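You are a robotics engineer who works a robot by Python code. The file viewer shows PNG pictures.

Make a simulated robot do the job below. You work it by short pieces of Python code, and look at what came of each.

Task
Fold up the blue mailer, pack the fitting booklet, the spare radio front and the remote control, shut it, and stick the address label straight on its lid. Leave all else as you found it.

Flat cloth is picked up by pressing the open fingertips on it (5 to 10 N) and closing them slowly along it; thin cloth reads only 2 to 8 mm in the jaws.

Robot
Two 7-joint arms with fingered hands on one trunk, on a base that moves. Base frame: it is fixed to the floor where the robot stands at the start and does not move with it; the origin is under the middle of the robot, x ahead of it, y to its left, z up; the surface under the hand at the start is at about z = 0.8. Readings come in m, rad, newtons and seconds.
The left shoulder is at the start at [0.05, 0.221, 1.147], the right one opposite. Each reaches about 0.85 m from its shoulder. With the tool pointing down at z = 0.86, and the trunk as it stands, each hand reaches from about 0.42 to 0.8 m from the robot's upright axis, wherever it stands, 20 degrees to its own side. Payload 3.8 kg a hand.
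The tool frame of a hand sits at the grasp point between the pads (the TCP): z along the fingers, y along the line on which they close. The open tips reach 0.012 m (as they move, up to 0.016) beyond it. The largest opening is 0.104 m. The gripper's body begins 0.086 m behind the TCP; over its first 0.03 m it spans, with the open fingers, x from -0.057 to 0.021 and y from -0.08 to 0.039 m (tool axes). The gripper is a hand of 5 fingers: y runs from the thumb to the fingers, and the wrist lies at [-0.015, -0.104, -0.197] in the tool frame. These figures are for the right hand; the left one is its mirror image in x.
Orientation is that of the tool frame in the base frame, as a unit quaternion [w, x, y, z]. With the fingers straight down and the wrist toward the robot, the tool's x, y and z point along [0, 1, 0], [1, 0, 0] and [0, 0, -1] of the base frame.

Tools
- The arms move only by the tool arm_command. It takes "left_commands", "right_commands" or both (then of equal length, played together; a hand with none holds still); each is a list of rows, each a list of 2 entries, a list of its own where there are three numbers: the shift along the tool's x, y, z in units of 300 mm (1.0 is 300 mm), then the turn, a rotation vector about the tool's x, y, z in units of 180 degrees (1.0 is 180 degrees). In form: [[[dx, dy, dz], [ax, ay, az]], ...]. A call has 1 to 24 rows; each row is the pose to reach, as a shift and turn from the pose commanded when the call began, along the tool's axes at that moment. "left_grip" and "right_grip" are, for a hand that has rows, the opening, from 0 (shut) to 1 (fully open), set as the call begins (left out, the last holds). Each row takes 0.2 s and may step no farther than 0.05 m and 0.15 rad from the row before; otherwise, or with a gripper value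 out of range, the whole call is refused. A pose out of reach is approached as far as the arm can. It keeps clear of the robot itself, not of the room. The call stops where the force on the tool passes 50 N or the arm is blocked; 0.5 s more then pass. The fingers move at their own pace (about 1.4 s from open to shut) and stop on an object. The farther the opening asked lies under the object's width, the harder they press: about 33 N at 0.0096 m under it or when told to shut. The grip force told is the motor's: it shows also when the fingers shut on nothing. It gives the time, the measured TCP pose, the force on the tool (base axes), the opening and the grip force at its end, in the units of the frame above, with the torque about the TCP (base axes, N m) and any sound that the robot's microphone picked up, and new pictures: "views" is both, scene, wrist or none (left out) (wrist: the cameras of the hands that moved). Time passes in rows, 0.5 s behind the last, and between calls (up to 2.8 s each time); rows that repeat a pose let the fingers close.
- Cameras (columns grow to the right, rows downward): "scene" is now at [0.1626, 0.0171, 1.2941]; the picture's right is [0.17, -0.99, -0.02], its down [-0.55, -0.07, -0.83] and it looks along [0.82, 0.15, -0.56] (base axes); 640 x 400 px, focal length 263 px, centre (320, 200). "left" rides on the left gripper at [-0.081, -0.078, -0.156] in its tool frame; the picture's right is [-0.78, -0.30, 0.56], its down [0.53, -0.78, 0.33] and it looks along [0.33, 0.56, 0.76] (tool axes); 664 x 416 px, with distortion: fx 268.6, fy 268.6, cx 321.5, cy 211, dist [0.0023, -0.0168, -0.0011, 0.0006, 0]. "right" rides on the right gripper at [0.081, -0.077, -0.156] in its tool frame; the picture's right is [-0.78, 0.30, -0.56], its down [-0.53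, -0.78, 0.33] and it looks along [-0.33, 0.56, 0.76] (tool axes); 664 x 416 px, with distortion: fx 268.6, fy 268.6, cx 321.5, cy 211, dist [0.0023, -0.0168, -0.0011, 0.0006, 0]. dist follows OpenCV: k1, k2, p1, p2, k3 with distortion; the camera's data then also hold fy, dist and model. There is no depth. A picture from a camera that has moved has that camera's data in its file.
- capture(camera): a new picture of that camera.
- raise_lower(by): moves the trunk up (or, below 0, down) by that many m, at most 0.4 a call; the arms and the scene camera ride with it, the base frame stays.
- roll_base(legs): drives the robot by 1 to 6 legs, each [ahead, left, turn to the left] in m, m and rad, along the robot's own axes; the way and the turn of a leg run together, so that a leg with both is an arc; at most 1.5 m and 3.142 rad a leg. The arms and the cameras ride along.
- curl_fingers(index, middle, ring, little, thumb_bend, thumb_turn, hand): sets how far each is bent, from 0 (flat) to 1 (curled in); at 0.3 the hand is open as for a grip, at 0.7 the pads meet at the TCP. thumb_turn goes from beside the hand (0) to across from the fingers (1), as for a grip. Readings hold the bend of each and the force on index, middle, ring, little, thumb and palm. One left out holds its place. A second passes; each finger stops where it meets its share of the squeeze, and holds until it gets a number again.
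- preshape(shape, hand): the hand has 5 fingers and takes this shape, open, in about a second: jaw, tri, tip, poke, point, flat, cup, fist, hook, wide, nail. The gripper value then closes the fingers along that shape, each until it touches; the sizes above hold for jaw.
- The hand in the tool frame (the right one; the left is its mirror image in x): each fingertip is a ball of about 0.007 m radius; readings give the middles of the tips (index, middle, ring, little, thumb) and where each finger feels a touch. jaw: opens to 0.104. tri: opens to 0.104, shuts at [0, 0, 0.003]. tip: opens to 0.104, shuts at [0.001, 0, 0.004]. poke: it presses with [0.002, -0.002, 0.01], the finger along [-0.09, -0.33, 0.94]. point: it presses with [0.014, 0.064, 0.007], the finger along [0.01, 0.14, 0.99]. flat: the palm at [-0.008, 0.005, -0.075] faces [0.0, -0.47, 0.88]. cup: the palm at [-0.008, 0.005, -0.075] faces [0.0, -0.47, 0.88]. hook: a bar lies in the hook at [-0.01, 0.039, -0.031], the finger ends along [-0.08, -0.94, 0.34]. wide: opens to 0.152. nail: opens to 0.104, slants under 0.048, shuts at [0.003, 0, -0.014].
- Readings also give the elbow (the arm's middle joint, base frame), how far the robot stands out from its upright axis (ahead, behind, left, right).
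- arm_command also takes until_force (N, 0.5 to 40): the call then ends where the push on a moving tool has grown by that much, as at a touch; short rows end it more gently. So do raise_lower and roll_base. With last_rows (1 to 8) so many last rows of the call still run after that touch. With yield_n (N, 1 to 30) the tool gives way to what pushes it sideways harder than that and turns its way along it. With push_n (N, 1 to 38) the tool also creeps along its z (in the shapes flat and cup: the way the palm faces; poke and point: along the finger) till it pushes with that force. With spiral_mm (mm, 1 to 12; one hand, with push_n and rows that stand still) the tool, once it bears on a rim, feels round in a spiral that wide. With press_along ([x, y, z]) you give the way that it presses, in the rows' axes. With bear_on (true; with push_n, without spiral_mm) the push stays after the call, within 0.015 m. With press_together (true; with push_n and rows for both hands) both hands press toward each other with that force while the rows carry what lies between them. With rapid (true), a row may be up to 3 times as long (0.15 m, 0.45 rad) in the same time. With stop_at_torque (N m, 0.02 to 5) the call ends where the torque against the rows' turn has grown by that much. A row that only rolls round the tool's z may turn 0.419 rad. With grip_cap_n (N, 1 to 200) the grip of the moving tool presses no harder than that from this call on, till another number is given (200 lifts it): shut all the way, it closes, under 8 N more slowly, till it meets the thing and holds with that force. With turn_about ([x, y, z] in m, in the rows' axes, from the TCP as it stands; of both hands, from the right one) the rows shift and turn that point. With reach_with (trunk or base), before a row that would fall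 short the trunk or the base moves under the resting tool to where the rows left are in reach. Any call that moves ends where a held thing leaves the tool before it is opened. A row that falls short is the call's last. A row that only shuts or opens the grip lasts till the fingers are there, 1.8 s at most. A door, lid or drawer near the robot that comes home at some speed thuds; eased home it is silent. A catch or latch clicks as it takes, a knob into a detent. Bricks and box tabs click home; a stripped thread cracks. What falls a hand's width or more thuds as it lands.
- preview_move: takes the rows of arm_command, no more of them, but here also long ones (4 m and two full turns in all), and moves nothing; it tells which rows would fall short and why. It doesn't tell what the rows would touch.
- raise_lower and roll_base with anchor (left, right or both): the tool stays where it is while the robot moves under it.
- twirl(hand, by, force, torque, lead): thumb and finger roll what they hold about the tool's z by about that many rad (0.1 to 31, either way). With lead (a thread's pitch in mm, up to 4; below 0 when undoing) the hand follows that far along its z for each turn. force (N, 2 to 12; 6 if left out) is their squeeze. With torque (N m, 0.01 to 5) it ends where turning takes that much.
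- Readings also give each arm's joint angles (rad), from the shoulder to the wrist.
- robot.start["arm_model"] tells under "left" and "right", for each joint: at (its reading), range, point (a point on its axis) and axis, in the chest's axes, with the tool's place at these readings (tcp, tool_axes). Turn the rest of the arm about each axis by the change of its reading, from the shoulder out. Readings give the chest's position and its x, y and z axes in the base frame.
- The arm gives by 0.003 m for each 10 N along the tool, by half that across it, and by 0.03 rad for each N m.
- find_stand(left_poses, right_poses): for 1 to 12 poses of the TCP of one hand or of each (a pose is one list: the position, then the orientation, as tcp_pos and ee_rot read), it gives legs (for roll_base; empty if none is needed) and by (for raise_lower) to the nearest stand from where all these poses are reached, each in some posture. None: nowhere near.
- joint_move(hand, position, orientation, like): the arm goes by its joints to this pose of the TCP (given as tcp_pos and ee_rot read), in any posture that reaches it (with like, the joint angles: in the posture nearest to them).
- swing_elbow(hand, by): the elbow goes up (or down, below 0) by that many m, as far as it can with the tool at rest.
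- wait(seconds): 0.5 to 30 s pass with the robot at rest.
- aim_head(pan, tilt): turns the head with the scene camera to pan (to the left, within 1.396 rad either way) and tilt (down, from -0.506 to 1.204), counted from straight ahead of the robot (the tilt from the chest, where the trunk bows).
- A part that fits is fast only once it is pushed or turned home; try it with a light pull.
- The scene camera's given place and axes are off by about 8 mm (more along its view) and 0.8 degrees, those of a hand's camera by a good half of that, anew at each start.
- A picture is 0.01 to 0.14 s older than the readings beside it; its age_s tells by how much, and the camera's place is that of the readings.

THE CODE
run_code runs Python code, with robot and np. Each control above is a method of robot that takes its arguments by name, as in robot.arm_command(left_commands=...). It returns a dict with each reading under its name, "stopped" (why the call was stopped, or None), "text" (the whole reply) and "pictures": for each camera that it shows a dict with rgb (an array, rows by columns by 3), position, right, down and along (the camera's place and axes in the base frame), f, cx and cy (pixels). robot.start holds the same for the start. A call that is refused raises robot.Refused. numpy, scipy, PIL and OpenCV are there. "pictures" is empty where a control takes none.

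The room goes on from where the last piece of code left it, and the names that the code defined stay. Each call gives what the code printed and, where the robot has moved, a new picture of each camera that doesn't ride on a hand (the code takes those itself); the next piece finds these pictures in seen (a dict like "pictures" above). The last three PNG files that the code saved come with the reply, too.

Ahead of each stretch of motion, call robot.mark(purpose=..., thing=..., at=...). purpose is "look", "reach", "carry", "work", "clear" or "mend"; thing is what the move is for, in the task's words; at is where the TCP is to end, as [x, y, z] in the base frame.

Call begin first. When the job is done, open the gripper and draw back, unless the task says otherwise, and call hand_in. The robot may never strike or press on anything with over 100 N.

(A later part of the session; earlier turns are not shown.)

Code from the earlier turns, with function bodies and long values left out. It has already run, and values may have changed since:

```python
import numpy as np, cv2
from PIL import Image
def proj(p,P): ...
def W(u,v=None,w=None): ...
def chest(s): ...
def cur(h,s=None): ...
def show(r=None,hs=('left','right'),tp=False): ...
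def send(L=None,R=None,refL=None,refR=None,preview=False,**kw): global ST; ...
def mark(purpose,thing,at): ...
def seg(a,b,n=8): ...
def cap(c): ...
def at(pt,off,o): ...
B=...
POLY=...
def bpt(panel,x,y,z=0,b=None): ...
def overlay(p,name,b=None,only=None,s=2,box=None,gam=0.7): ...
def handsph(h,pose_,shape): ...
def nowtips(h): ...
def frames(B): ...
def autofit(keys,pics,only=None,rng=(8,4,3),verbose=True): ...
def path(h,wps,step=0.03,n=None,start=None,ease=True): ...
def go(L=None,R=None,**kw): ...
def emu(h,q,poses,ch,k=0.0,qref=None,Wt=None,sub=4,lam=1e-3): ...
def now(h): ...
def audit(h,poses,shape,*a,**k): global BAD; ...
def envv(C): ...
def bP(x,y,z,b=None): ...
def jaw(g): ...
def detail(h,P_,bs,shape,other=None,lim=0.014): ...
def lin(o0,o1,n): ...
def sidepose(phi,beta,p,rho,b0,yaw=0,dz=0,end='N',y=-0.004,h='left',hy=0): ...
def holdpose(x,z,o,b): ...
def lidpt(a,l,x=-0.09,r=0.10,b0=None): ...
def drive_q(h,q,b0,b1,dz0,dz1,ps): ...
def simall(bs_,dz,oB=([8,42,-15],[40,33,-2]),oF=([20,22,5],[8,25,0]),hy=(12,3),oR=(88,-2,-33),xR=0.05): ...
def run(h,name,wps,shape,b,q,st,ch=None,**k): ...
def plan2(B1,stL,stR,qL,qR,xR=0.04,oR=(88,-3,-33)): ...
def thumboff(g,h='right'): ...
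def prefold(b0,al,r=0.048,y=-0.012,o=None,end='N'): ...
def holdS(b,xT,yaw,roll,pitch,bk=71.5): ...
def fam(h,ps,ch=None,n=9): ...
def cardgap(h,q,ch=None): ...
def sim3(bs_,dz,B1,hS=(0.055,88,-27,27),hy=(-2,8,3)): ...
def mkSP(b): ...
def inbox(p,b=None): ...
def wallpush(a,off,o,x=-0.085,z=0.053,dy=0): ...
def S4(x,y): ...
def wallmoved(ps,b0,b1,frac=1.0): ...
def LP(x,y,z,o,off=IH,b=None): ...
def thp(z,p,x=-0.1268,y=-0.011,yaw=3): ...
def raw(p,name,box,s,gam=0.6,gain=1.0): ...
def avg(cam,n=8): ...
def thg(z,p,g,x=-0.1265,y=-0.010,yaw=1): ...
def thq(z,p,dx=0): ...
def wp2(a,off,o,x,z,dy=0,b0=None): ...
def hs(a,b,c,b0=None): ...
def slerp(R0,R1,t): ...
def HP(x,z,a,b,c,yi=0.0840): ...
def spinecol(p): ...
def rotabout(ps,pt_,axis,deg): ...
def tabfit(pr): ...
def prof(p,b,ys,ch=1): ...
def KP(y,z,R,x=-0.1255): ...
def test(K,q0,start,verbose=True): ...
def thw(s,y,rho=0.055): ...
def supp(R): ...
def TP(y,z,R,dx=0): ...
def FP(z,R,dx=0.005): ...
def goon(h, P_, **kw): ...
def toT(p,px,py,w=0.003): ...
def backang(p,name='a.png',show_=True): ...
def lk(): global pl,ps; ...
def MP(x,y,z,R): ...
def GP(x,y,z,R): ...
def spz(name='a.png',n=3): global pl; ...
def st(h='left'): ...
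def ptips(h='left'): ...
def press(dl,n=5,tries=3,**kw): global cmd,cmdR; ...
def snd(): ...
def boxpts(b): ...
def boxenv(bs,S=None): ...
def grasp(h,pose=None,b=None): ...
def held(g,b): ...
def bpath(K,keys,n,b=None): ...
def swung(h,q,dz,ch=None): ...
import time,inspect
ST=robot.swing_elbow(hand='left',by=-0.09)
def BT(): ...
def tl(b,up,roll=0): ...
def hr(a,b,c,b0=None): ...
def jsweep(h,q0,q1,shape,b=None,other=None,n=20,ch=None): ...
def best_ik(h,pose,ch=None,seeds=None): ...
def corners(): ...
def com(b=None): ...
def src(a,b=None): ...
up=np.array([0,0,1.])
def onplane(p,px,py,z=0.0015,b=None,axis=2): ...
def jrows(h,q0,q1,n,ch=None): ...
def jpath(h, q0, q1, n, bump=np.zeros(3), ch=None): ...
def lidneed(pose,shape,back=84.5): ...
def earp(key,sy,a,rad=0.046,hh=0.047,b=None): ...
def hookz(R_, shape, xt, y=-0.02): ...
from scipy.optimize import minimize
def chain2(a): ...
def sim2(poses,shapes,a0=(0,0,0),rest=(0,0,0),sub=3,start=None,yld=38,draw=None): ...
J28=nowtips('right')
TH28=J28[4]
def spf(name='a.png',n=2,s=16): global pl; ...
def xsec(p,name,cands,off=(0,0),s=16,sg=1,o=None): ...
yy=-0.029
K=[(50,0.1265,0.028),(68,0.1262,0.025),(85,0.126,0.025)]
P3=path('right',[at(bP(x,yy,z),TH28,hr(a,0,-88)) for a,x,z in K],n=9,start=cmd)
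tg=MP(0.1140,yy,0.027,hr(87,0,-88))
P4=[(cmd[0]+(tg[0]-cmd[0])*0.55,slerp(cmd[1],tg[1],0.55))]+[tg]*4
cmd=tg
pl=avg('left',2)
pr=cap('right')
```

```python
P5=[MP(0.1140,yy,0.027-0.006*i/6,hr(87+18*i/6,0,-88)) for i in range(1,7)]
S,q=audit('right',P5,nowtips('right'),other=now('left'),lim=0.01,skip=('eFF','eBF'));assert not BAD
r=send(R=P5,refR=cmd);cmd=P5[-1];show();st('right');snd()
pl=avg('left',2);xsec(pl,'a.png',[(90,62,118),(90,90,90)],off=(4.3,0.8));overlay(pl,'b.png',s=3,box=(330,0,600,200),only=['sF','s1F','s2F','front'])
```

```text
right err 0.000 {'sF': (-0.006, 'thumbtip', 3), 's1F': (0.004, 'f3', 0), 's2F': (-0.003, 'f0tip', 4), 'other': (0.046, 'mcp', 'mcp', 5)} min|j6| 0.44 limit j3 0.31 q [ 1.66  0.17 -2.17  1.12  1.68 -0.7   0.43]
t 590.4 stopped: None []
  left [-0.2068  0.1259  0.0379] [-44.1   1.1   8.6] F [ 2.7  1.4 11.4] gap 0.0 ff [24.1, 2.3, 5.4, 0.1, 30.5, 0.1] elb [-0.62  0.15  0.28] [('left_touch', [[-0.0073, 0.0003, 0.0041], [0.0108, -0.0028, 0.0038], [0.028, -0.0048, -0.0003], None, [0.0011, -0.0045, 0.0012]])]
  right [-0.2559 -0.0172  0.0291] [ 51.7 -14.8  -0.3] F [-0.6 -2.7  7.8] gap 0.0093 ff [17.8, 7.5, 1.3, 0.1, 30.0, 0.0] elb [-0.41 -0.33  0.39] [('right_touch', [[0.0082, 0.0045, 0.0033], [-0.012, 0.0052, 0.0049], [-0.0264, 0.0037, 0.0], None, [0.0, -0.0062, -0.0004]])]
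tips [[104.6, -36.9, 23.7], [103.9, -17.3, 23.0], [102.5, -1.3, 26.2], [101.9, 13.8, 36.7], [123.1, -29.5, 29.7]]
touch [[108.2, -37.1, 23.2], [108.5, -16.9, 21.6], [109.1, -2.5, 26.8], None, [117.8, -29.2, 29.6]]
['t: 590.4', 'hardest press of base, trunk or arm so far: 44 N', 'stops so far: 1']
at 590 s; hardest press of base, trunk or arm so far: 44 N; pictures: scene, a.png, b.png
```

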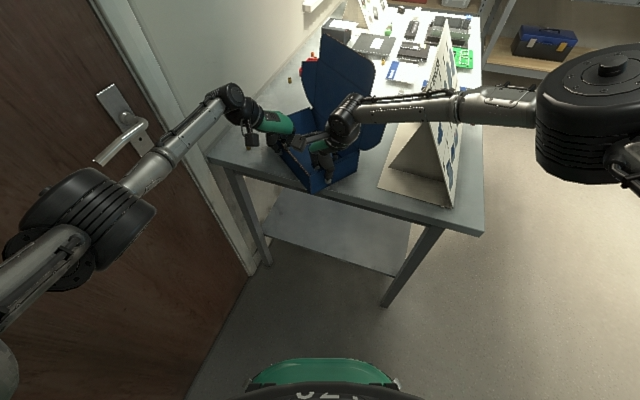

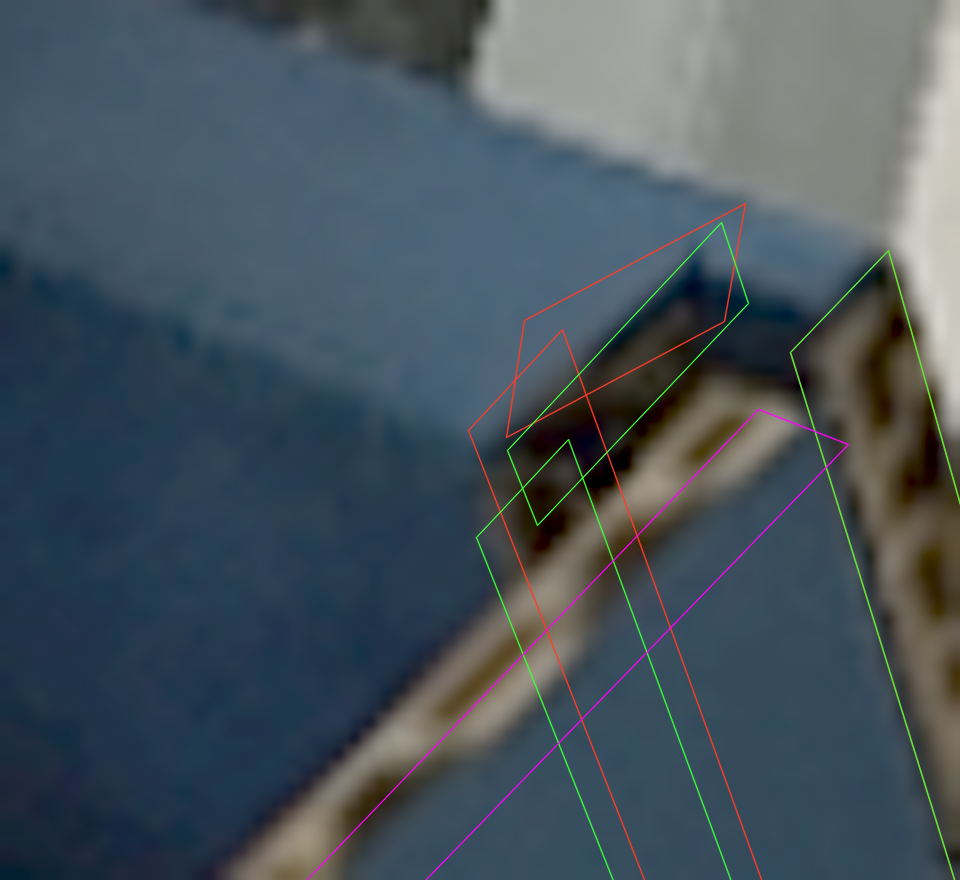

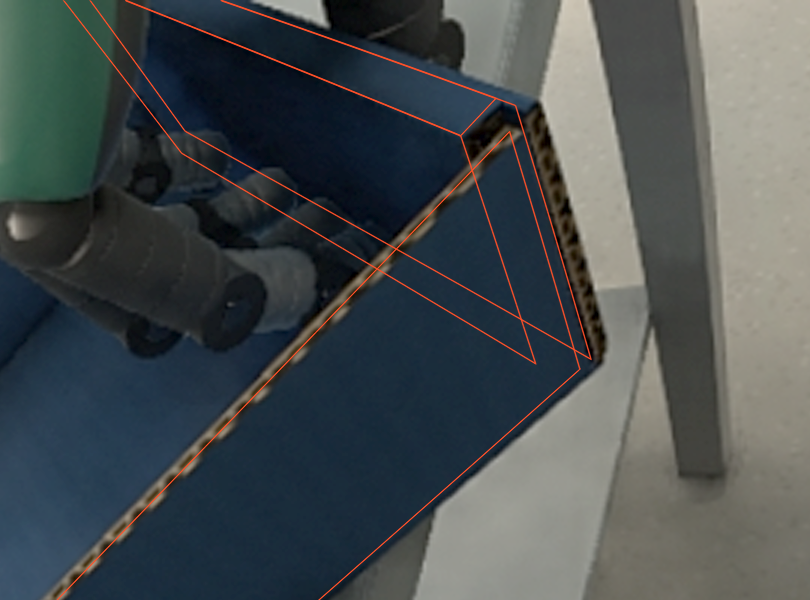

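```python
pm,Rm=cur('right')
r=send(R=[(pm-0.002*up,Rm)]*4,refR=cmd,right_grip=0,grip_cap_n=4);cmd=(pm-0.002*up,Rm);show();st('right');snd()
pl=avg('left',2);xsec(pl,'a.png',[(90,62,118),(90,90,90)],off=(4.3,0.8))
```

```text
t 591.6 stopped: None ['heard: click, click, click, click']
  left [-0.2068  0.126   0.0378] [-44.2   1.    8.7] F [ 1.7  1.5 12.8] gap 0.0 ff [24.0, 2.3, 5.3, 0.0, 31.0, 0.1] elb [-0.62  0.15  0.27] [('left_mean force', [3.19, 0.04, 12.8]), ('left_touch', [[-0.0075, -0.0001, 0.0044], [0.0113, -0.002, 0.0036], [0.0279, -0.0047, 0.0], None, [0.0012, -0.0036, 0.0034]])]
  right [-0.2556 -0.0166  0.0276] [ 51.5 -14.8  -0.3] F [-2.  -2.8  2.6] gap 0.0125 ff [0.2, 0.1, 0.0, 0.0, 3.3, 0.1] elb [-0.41 -0.33  0.39] [('right_mean force', [-3.79, -1.14, 4.47]), ('right_touch', [None, None, None, None, [0.0011, -0.0069, 0.0008]])]
tips [[101.1, -33.3, 20.3], [101.5, -17.4, 20.3], [101.1, -0.9, 23.8], [100.9, 13.9, 35.9], [124.9, -30.6, 27.7]]
touch [None, None, None, None, [118.1, -30.4, 27.1]]
['t: 591.6', 'heard: click, click, click, click', 'hardest press of base, trunk or arm so far: 44 N', 'stops so far: 1']
at 592 s; hardest press of base, trunk or arm so far: 44 N; pictures: scene, a.png
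```

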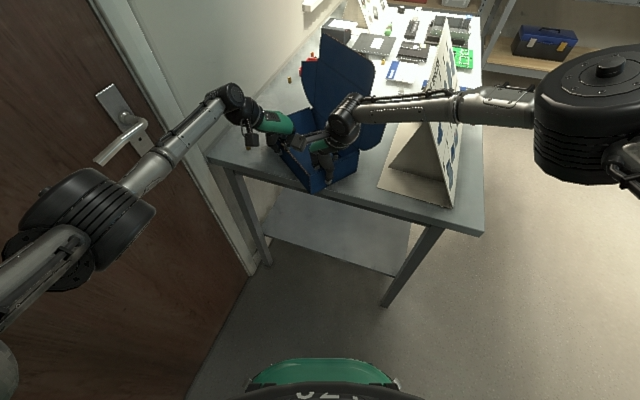

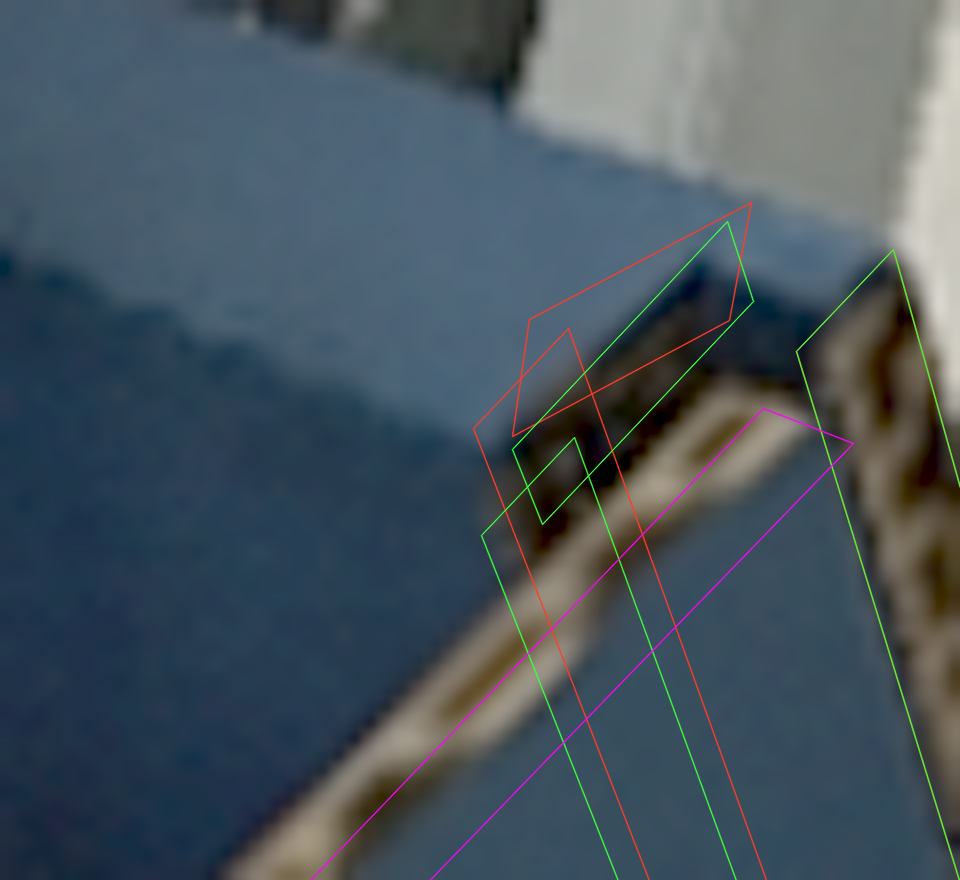

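```python
B.update(sF=90,s1F=87,s2F=93,eBF=90,eFF=90)
KL=dict(back=0.229,lid=0.214,tuck=0.206,wF=0.133,wN=0.133)
def pdist(C,M,poly):
    L=(C-M[:3,3])@M[:3,:3];P=np.array(poly);Q=np.roll(P,-1,0);d=Q-P
    t=np.clip(((L[:,None,:2]-P)*d).sum(2)/(d*d).sum(1),0,1);e=np.linalg.norm(L[:,None,:2]-P-t[:,:,None]*d,axis=2).min(1)
    cr=d[:,0]*(L[:,None,1]-P[:,1])-d[:,1]*(L[:,None,0]-P[:,0]);ins=(cr>=0).all(1)|(cr<=0).all(1)
    return np.hypot(np.where(ins,0,e),L[:,2])
def simL(h,poses,shapes,keys,rest,b0=None,panels=('lid','wF','wN','tuck'),sub=4,yld=32,lim={'back':(84,91)},verbose=True,extra=None):
    b=dict(b0 or B);a=np.array([b[k] for k in keys],float);r=np.array(rest,float);kk=np.array([KL[k]/0.15 for k in keys]);prev=None;out=[]
    for i,(ps_,sh) in enumerate(zip(poses,shapes)):
        S=[s for s in handsph(h,ps_,sh) if s[2] not in('wrist','cam')];C=np.array([s[0] for s in S]);rr=np.array([s[1] for s in S])+0.0015
        for s_ in range(1,sub+1):
            Cc=C if prev is None else prev+(C-prev)*s_/sub
            def pen(x):
                F=frames(dict(b,**dict(zip(keys,x))));return np.array([np.maximum(0,rr-pdist(Cc,F[k],POLY[k])) for k in panels])
            ap=a.copy()
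            if pen(a).max()==0 and (abs(a-r)<=7.3).all(): continue
            def E(x):
                e=x-r;el=np.where(abs(e)<yld,0.5*e*e,yld*abs(e)-0.5*yld*yld)
                return (kk*(el+7*np.sqrt((x-ap)**2+0.3))).sum()+1e8*(pen(x)**2).sum()+sum(100*(max(0,lim[k][0]-v)**2+max(0,v-lim[k][1])**2) for k,v in zip(keys,x) if k in lim)+(extra(dict(b,**dict(zip(keys,x)))) if extra else 0)
            a=minimize(E,a,method='Nelder-Mead',options=dict(xatol=0.2,fatol=0.5,initial_simplex=a+np.vstack([np.zeros(len(a)),1.5*np.eye(len(a))]))).x
            e=a-r;r+=np.sign(e)*np.maximum(0,abs(e)-yld)
        prev=C;pe=pen(a);out.append(dict(b,**dict(zip(keys,map(float,a)))))
        if verbose:
            F=frames(out[-1]);print(i,(inbox(ps_[0],b)*1000).round(),a.round(),[(panels[p],S[j][2],((C[j]-F[panels[p]][:3,3])@F[panels[p]][:3,:3]*1000).round()[:2].tolist()) for p,j in zip(*np.nonzero(pe>2e-5))][:3],round(pe.max()*1000,1))
    if verbose: print('rest',r.round())
    return out
J55=jaw(0.55);IXr=J55[0]
K=[(0,0.160,0.104),(0,0.152,0.085),(0,0.146,0.062),(4,0.134,0.044),(10,0.118,0.036),(17,0.102,0.040),(22,0.090,0.052),(25,0.082,0.066)]
PW=[at(bP(x,y,0.143),IXr,hr(38,b_,0)) for b_,x,y in K]
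t0=time.time();o=simL('right',PW,[J55]*len(PW),['back','lid','wF'],[87,4,0],panels=('lid','wF'));print(time.time()-t0)
```

```text
0 [166.  68. 140.] [86. -2.  0.] [] 0.0
1 [158.  49. 140.] [88.  2.  1.] [('wF', 'f0tip', [152.0, 218.0])] 0.0
2 [152.  26. 140.] [91. 10. 10.] [('wF', 'f1tip', [155.0, 205.0])] 0.1
3 [138.   8. 140.] [91. 22. 19.] [('wF', 'f1tip', [143.0, 211.0]), ('wF', 'f2tip', [157.0, 202.0])] 0.1
4 [118.  -0. 140.] [91. 31. 27.] [('wF', 'f2tip', [141.0, 208.0])] 0.2
5 [ 98.   4. 140.] [91. 38. 24.] [('wF', 'f2tip', [123.0, 207.0])] 0.3
6 [ 83.  16. 140.] [91. 37. 20.] [('wF', 'f3tip', [130.0, 205.0])] 0.2
7 [ 73.  31. 140.] [91. 34. 19.] [('wF', 'palm', [163.0, 262.0])] 0.1
rest [87.  6.  0.]
2.6027517318725586
at 592 s; hardest press of base, trunk or arm so far: 44 N; pictures: none, as the robot has not moved
```

```python
def wingpath(sg,b0,sh,TR,a=45,xw=0.150,yw=0.203,hand=None):
    f=hr if sg>0 else hs;key='wF' if sg>0 else 'wN';ix=sh[0]*[sg,1,1];out=[]
    for w_,d_,b_,c_,dr in TR:
        bk=float(np.clip(84+(d_-80)*0.45,84,91));b=dict(b0,back=bk,lid=d_-bk,**{key:w_})
        out.append(at(bpt(key,sg*(xw+dr),yw,-0.0085,b),ix,f(a,b_,c_,b0)))
    return out
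TR=[(-12,84,0,0,0.003),(14,102,0,5,0.003),(32,114,3,12,0.002),(58,115,8,12,0),(85,104,15,6,-0.002),(110,90,24,0,-0.003),(138,75,32,-6,-0.004)]
PW=wingpath(1,B,J55,TR);PWd=[PW[0]]+path('right',PW[1:],n=12,start=PW[0])
o=simL('right',PWd,[J55]*len(PWd),['back','lid','wF'],[87,4,0],panels=('lid','wF'))
for kl,rl in ((0.15,8),(0.3,0)):
    KL['lid']=kl;o2=simL('right',PWd,[J55]*len(PWd),['back','lid','wF'],[87,rl,0],b0=dict(B,lid=rl-6),panels=('lid','wF'),verbose=False);print(kl,[(round(b['back']+b['lid']),round(b['wF'])) for b in o2])
KL['lid']=0.214
S,q=audit('right',PWd,J55,bs=o,other=now('left'),q0=[0.7,0.5,-1.0,1.8,-0.2,-1.3,2.2],lim=0.012)
```

```text
0 [157.  68. 124.] [86. -2.  0.] [] 0.0
1 [158.  54. 125.] [87. -0.  0.] [] 0.0
2 [159.  34. 126.] [91.  7.  5.] [('wF', 'f0tip', [154.0, 202.0])] 0.1
3 [158.  19. 126.] [91. 12. 16.] [('wF', 'f0tip', [153.0, 203.0]), ('wF', 'f1tip', [165.0, 192.0])] 0.1
4 [155.   9. 124.] [91. 17. 22.] [('wF', 'f0tip', [154.0, 203.0])] 0.1
5 [151.   0. 121.] [91. 21. 29.] [('wF', 'f0tip', [153.0, 203.0])] 0.1
6 [141. -10. 115.] [91. 24. 44.] [('wF', 'f0tip', [150.0, 203.0])] 0.3
7 [128. -18. 113.] [91. 24. 63.] [('wF', 'f0tip', [148.0, 205.0])] 0.3
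8 [113. -16. 117.] [91. 15. 85.] [('wF', 'f0tip', [146.0, 204.0])] 0.2
9 [101.  -8. 123.] [86.  7. 98.] [('wF', 'f0tip', [156.0, 201.0])] 0.2
10 [ 90.   5. 127.] [ 84.  -0. 109.] [('wF', 'f0tip', [156.0, 200.0])] 0.2
11 [ 79.  20. 129.] [ 84.  -7. 124.] [('wF', 'f0tip', [151.0, 200.0])] 0.2
12 [ 73.  32. 130.] [ 84. -13. 133.] [('wF', 'f0tip', [150.0, 201.0])] 0.2
rest [ 87.   4. 101.]
0.15 [(88, 0), (89, 0), (100, 3), (106, 13), (109, 21), (113, 29), (118, 42), (130, 47), (140, 44), (141, 36), (138, 31), (131, 23), (126, 22)]
0.3 [(80, 0), (85, 0), (94, 10), (100, 20), (103, 28), (104, 37), (104, 53), (102, 70), (98, 85), (90, 98), (83, 109), (77, 125), (72, 135)]
right err 0.000 {'wF': (-0.0, 'f0tip', 1), 'card': (0.046, 'mcp', 0), 'other': (0.033, 'wrist', 'cam', 12)} min|j6| 1.35 limit j6 0.27 q [ 0.93 -0.03 -1.01  1.16 -0.34 -1.71  2.48]
at 592 s; hardest press of base, trunk or arm so far: 44 N; pictures: none, as the robot has not moved
```

```python
def wallpen(b):
    F=frames(b);Mi=np.linalg.inv(F['base']);E_=0
    for k,sg in (('wF',1),('wN',-1)):
        P=POLY[k][:4];pts=np.concatenate([seg(np.r_[P[i],-0.0015,1],np.r_[P[i+1],-0.0015,1],4) for i in range(3)])[2:];Q=pts@(Mi@F[k]).T
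        d=np.minimum(0.072-Q[:,2],sg*Q[:,0]-0.1087);d=np.where(sg*Q[:,0]<0.1185,np.maximum(d,0),0);E_+=1e8*(d*d).sum()
    return E_
for kl,rl in ((0.214,4),(0.15,8)):
    KL['lid']=kl;o2=simL('right',PWd,[J55]*len(PWd),['back','lid','wF'],[87,rl,0],b0=dict(B,lid=rl-6),panels=('lid','wF'),verbose=False,extra=wallpen);print(kl,[(round(b['back']+b['lid']),round(b['wF'])) for b in o2])
KL['lid']=0.214
p0,R0=cur('right')
PX=[(p0,R0)]+path('right',[(bP(0.112,-0.029,0.06),hr(98,0,-88)),(bP(0.12,-0.029,0.105),hr(85,0,-80)),(bP(0.16,-0.022,0.132),hr(66,0,-52)),(bP(0.203,0.02,0.134),hr(51,0,-20)),(bP(0.198,0.066,0.126),hr(45,0,-2)),PW[0]],step=0.034)
print(len(PX));S,q=audit('right',PX[1:],J55,other=now('left'),lim=0.012);print(np.round(emu('right',ST['right_joint angles'],PX,chest(ST))[::2],2))
S,q=audit('right',PWd,J55,bs=o,other=now('left'),q0=q,lim=0.012)
r=send(R=PX,refR=cmd,preview=True)
```

```text
0.214 [(84, 0), (87, 0), (98, 5), (103, 16), (108, 22), (112, 29), (115, 44), (113, 64), (105, 85), (92, 98), (84, 110), (77, 124), (71, 133)]
0.15 [(88, 0), (89, 0), (100, 3), (106, 13), (109, 21), (113, 29), (118, 42), (130, 47), (140, 44), (141, 36), (138, 31), (131, 23), (126, 22)]
20
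right err 0.000 {'wF': (0.009, 'f0tip', 18), 'card': (0.034, 'mcp', 16), 'other': (0.043, 'f0', 'mcp', 1)} min|j6| 0.58 limit j7 0.23 q [ 1.43  0.71 -1.79  1.85  0.29 -1.29  2.77]
[[ 1.61  0.19 -2.09  1.09  1.62 -0.73  0.41]
 [ 1.77  0.32 -2.15  1.39  1.37 -0.6   0.76]
 [ 1.82  0.46 -2.13  1.65  0.88 -0.63  1.3 ]
 [ 1.76  0.56 -2.05  1.81  0.59 -0.81  1.64]
 [ 1.68  0.64 -2.    1.94  0.37 -1.    1.92]
 [ 1.61  0.69 -1.97  2.02  0.24 -1.15  2.14]
 [ 1.55  0.75 -1.94  2.07  0.18 -1.25  2.33]
 [ 1.49  0.8  -1.9   2.1   0.14 -1.34  2.52]
 [ 1.44  0.84 -1.85  2.08  0.17 -1.35  2.67]
 [ 1.41  0.8  -1.79  1.95  0.24 -1.3   2.76]]
right err 0.000 {'wF': (-0.0, 'f0tip', 1), 'card': (0.046, 'mcp', 0), 'other': (0.041, 'wrist', 'cam', 12)} min|j6| 1.29 limit j7 0.00 q [ 1.38  0.07 -1.7   1.16  0.42 -1.69  2.9 ]
every row is in reach
right fingertips at the last pose, as now bent (base frame): [[0.471, 0.0, 0.926], [0.461, -0.004, 0.915], [0.448, -0.009, 0.905], [0.429, -0.015, 0.903], [0.459, 0.021, 0.924]]
at 592 s; hardest press of base, trunk or arm so far: 44 N; pictures: scene
```

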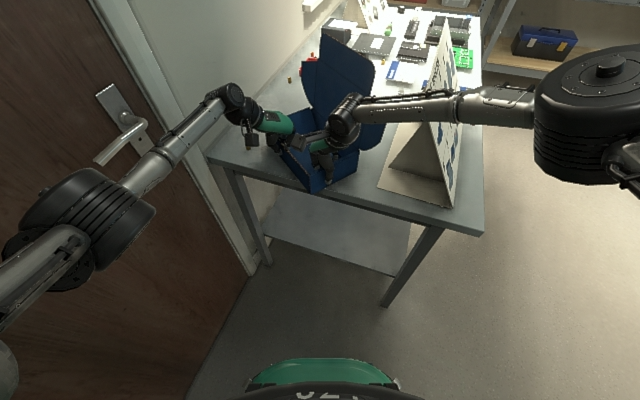

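```python
mark('reach','blue mailer wing',PX[-1][0])
r=send(R=PX,refR=cmd,right_grip=0.55,grip_cap_n=40);show();snd()
if not r['stopped']:
    ST=robot.swing_elbow(hand='right',by=-0.15);show(hs=('right',));print(np.round(ST['right_joint angles'],2))
ps=avg('scene',2);pl=avg('left',2);pr=avg('right',2)
autofit(['u','v','yaw','lid'],[ps,pl,pr],rng=(5,3),only=['base','front','lid','tuck','wN','wF','sF']);st('right')
overlay(ps,'a.png',s=6,box=(240,20,440,220));overlay(pl,'b.png',s=3,box=(330,0,600,200));overlay(pr,'c.png',s=2)
```

```text
t 596.1 stopped: None []
  left [-0.2067  0.126   0.0377] [-44.2   1.    8.5] F [ 2.7  0.7 13.5] gap 0.0 ff [25.7, 2.4, 5.1, 0.0, 31.7, 0.1] elb [-0.62  0.15  0.27] [('left_touch', [[-0.0073, 0.0, 0.0043], [0.0113, -0.0034, 0.0044], [0.0259, -0.0051, -0.0004], None, [0.0005, -0.0037, 0.0032]])]
  right [-0.2039 -0.1124  0.1258] [-36.9  -0.2  45.1] F [ 1.6 -0.7  0.6] gap 0.0577 ff [0.0, 0.0, 0.0, 0.0, 0.0, 0.0] elb [-0.41 -0.48  0.35] []
['t: 596.1', 'hardest press of base, trunk or arm so far: 44 N', 'stops so far: 1']
t 597.7 stopped: None []
  right [-0.2047 -0.1106  0.126 ] [-36.7  -0.1  44.7] F [ 0.5 -0.6 -0.8] gap 0.0577 ff [0.0, 0.0, 0.0, 0.1, 0.1, 0.0] elb [-0.49 -0.47  0.2 ] []
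[ 0.65  0.55 -0.86  1.86 -0.07 -1.36  2.16]
{'u': -0.167, 'v': 0.0558, 'yaw': -126.9, 'lid': -1.3} n [116, 61, 48] med 0.5
tips [[149.0, 106.0, 125.9], [160.6, 105.7, 114.0], [174.9, 106.1, 105.2], [194.3, 108.2, 104.3], [153.3, 32.0, 121.9]]
touch []
at 598 s; hardest press of base, trunk or arm so far: 44 N; pictures: scene, a.png, b.png, c.png
```

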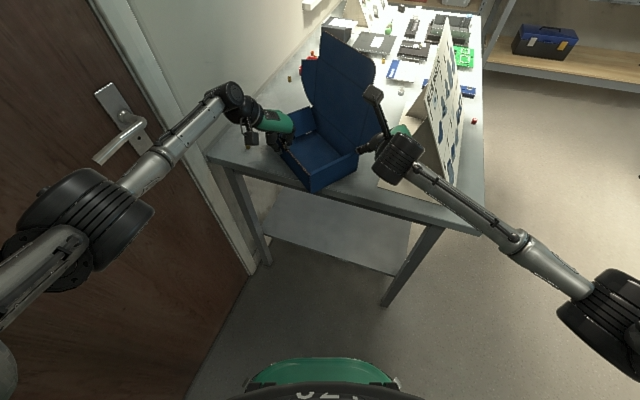

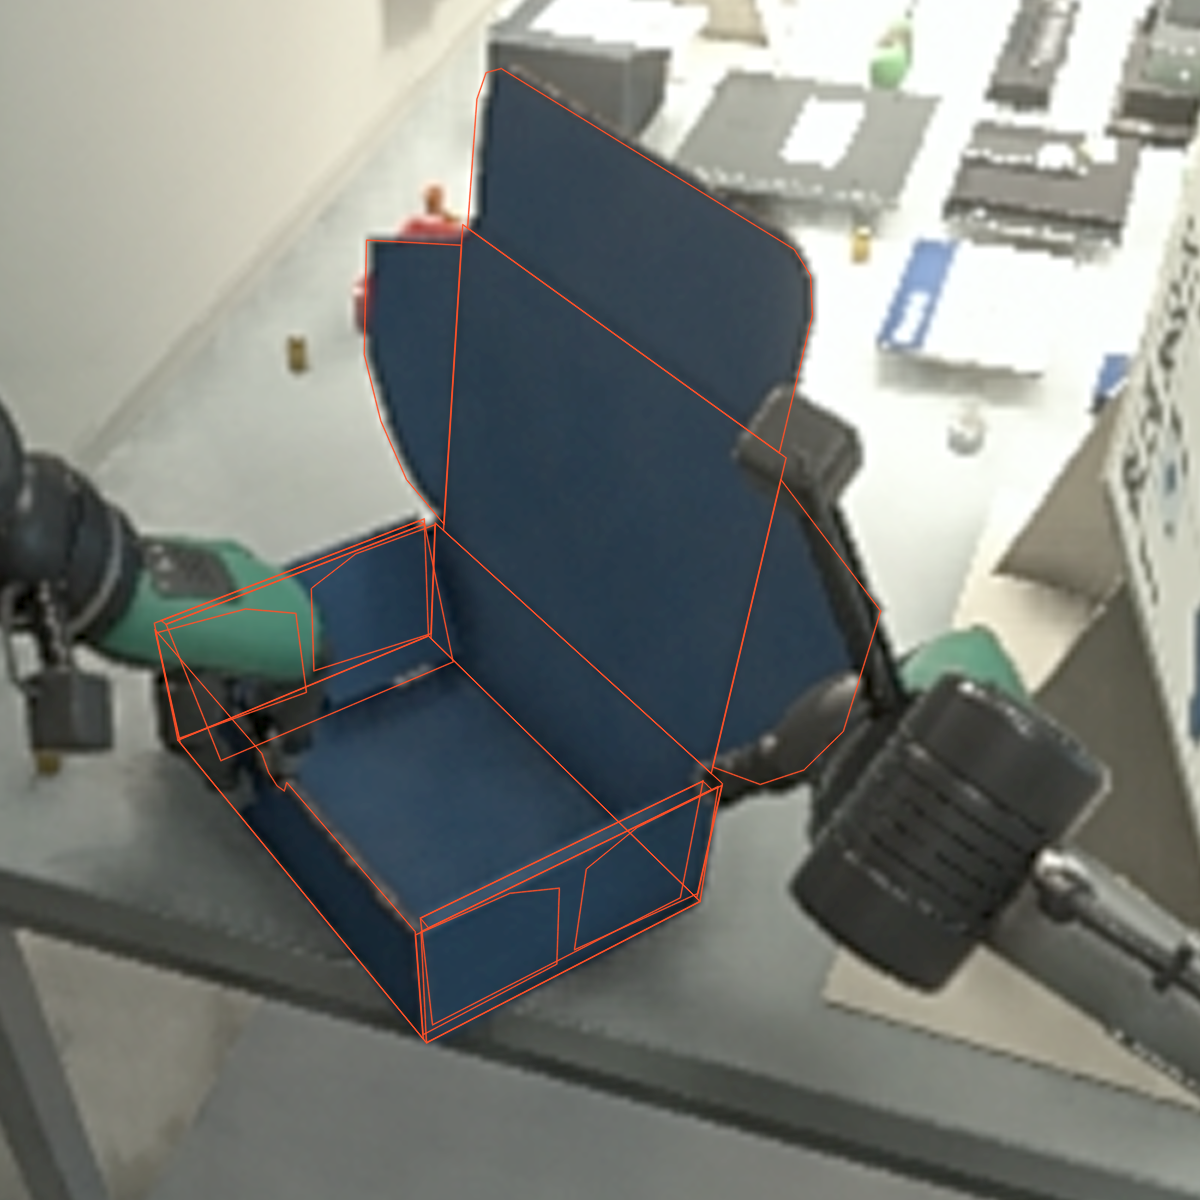

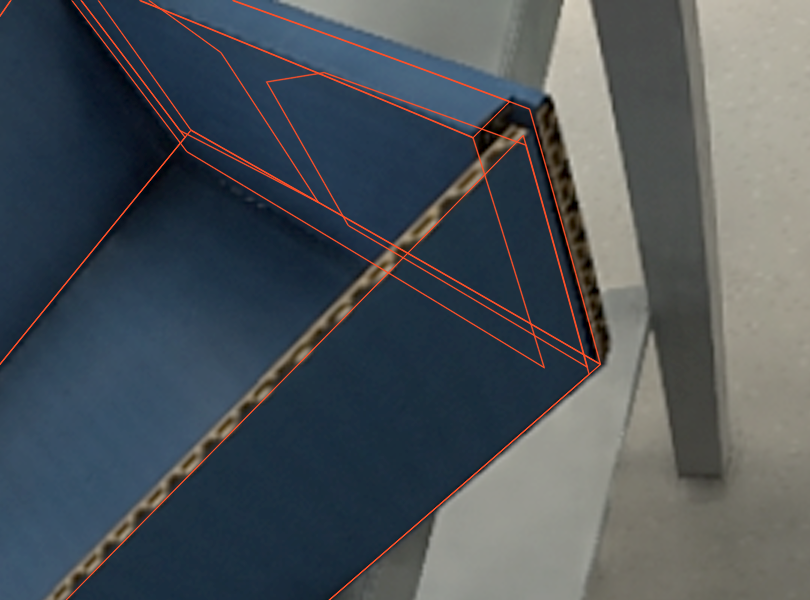

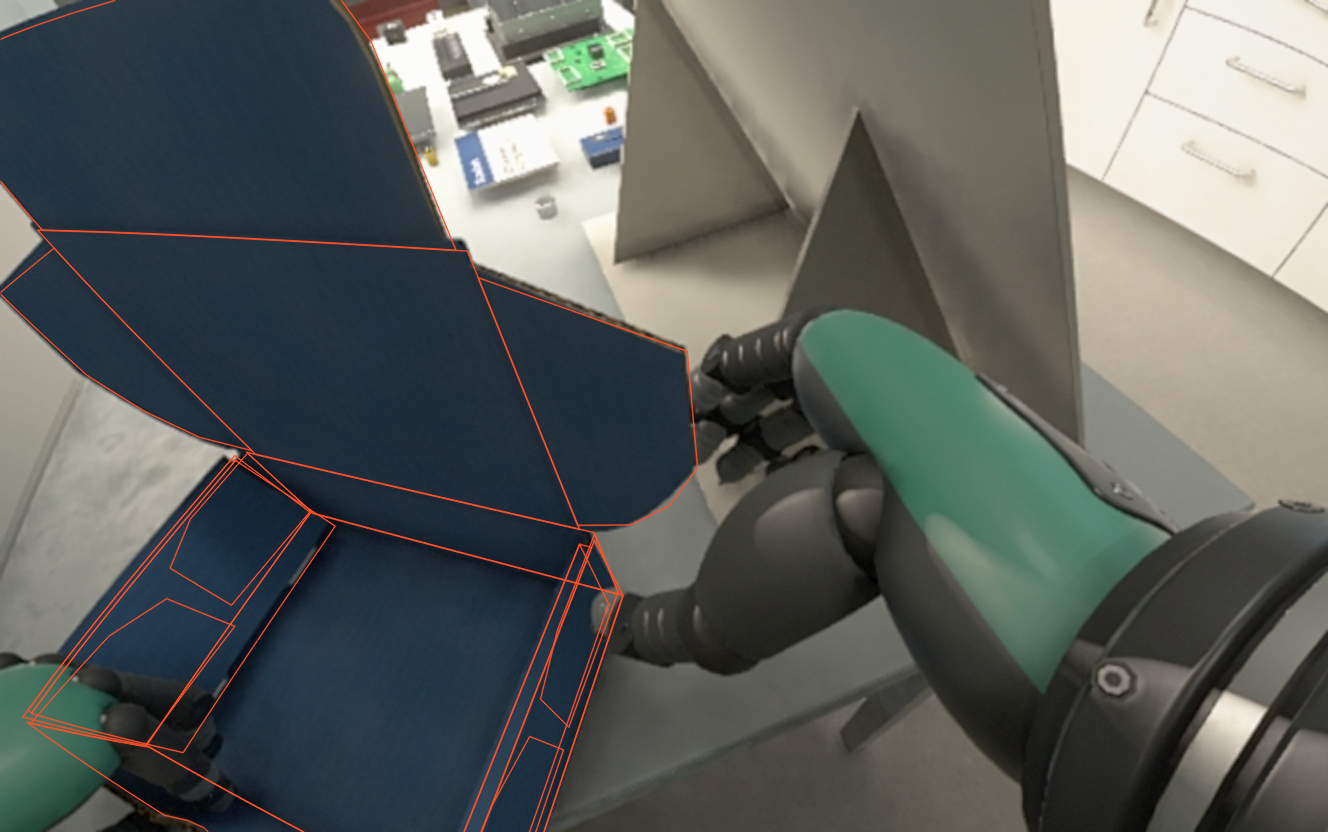

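```python
B.update(u=-0.1665,v=0.0555,sN=86);Rb=frames(B)['base'][:3,:3];bx,by,bz=Rb.T
J55=nowtips('right')
PW=wingpath(1,B,J55,TR);PWd=path('right',PW[1:],n=12)
S,q=audit('right',PWd,J55,bs=o[1:],other=now('left'),lim=0.012);assert not BAD
mark('work','blue mailer wing',PWd[-1][0])
r=go(R=PWd);cmd=PWd[-1];show();st('right');snd()
B.update(back=85,lid=-12,wF=133);ps=avg('scene',2);pr=avg('right',2)
autofit(['lid'],[ps,pr],rng=(14,8,3),only=['lid','tuck','wN'])
overlay(ps,'a.png',s=6,box=(240,20,440,220));overlay(pr,'c.png',s=2)
```

```text
right err 0.000 {'wF': (-0.001, 'f0tip', 2), 'other': (0.031, 'wrist', 'cam', 11)} min|j6| 1.41 limit j6 0.26 q [ 0.91 -0.04 -0.98  1.17 -0.38 -1.72  2.46]
t 600.5 stopped: None ['heard: click, click']
  left [-0.2072  0.1252  0.037 ] [-44.    1.    8.5] F [ 3.8 -0.3 12.2] gap 0.0 ff [27.5, 2.1, 4.3, 0.1, 30.5, 0.0] elb [-0.62  0.15  0.27] [('left_touch', [[-0.0075, 0.0003, 0.0037], [0.0106, -0.003, 0.0038], [0.0261, -0.0055, -0.0004], None, [0.0005, -0.0042, 0.002]])]
  right [-0.184  -0.0205  0.1305] [-60.7   5.9  44.7] F [-2.5 -0.3 -0.2] gap 0.0555 ff [2.7, 0.1, 0.1, 0.1, 0.0, 0.0] elb [-0.48 -0.29  0.23] [('right_touch', [[0.0094, 0.0342, 0.0116], None, None, None, None])]
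tips [[80.2, 62.8, 132.5], [92.8, 61.5, 121.2], [106.0, 55.7, 112.4], [124.0, 48.4, 111.6], [51.4, -0.3, 123.6]]
touch [[74.1, 68.8, 129.9], None, None, None, None]
['t: 600.5', 'heard: click, click', 'hardest press of base, trunk or arm so far: 44 N', 'stops so far: 1']
{'lid': -11.7} n [34, 10] med 0.51
at 601 s; hardest press of base, trunk or arm so far: 44 N; pictures: scene, a.png, c.png
```

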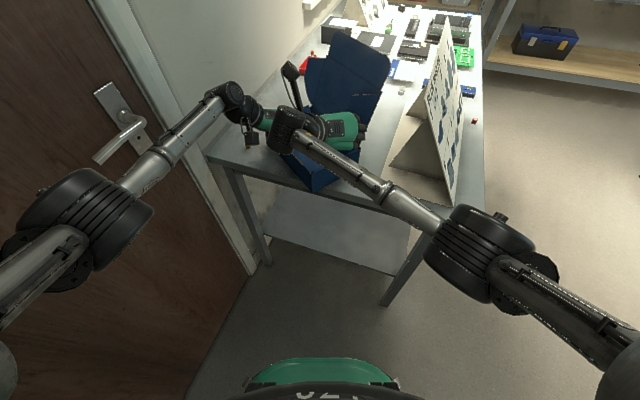

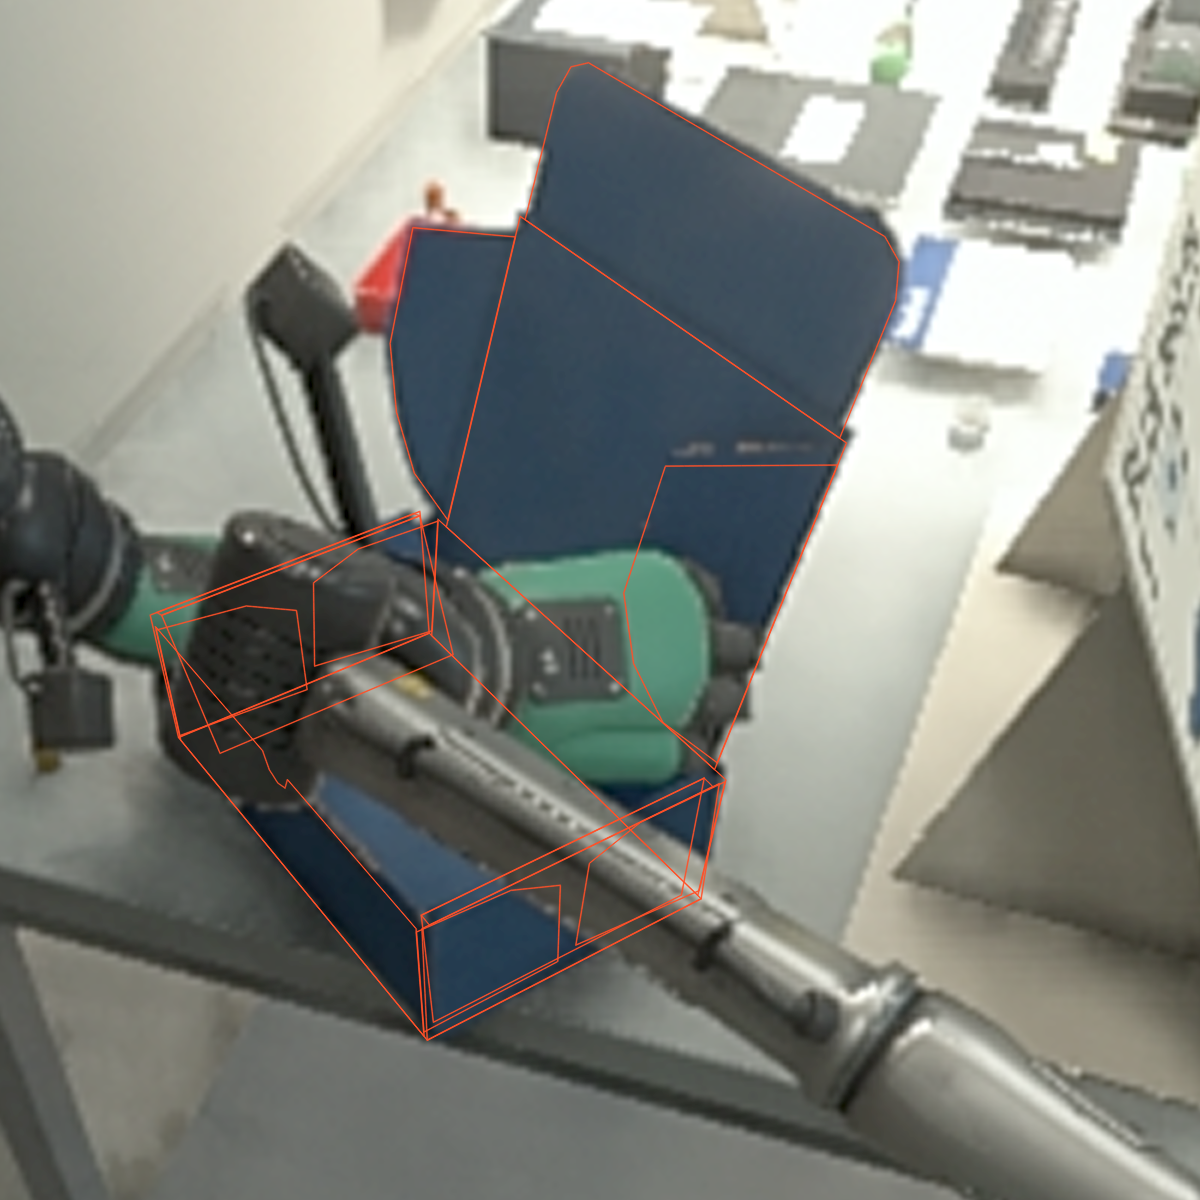

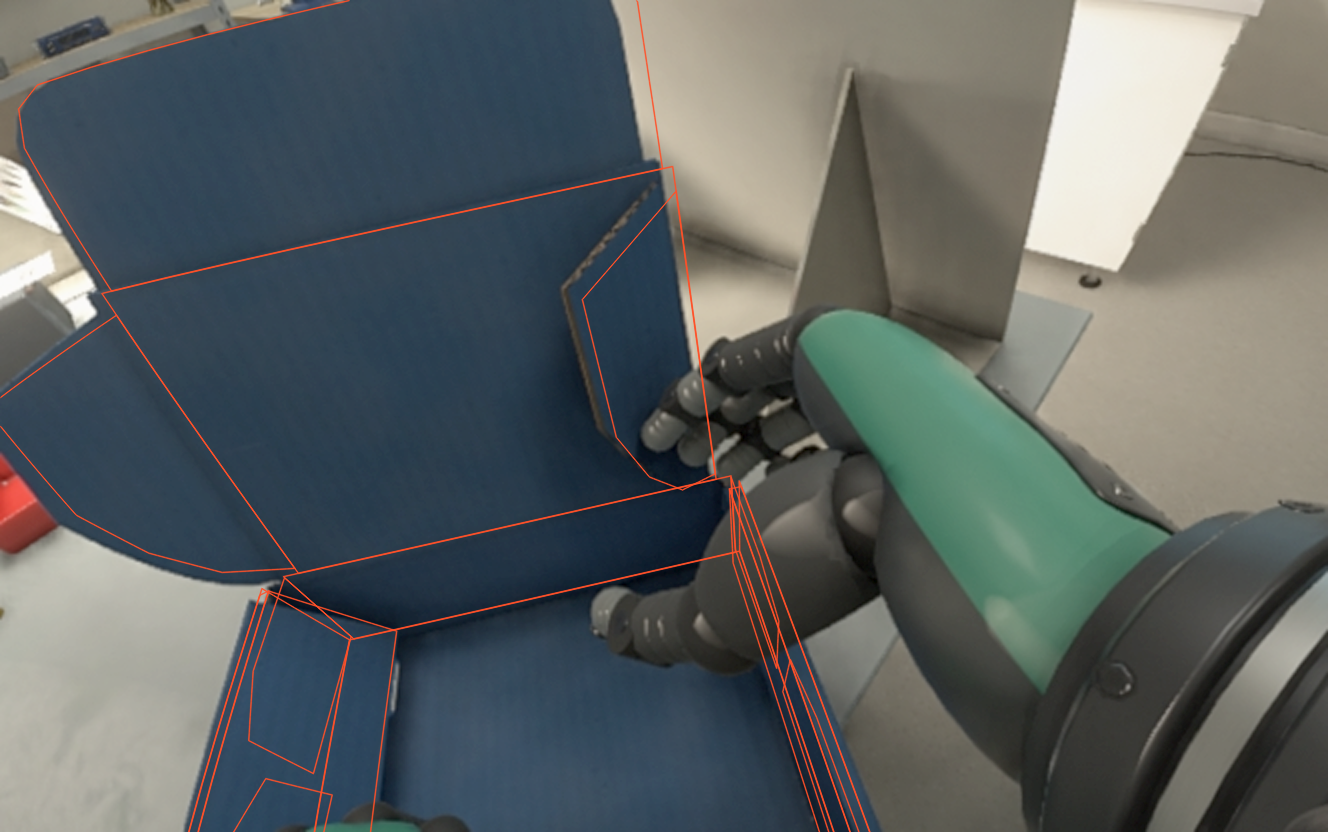

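```python
pl=avg('left',3);overlay(pl,'b.png',s=3,box=(330,0,600,200),only=['sF','s1F','s2F','front']);xsec(pl,'a.png',[(90,62,118),(90,90,90)],off=(4.3,0.8));raw(pl,'c.png',(370,20,480,110),9,0.45)
```

```text
at 601 s; hardest press of base, trunk or arm so far: 44 N; pictures: b.png, a.png, c.png
```

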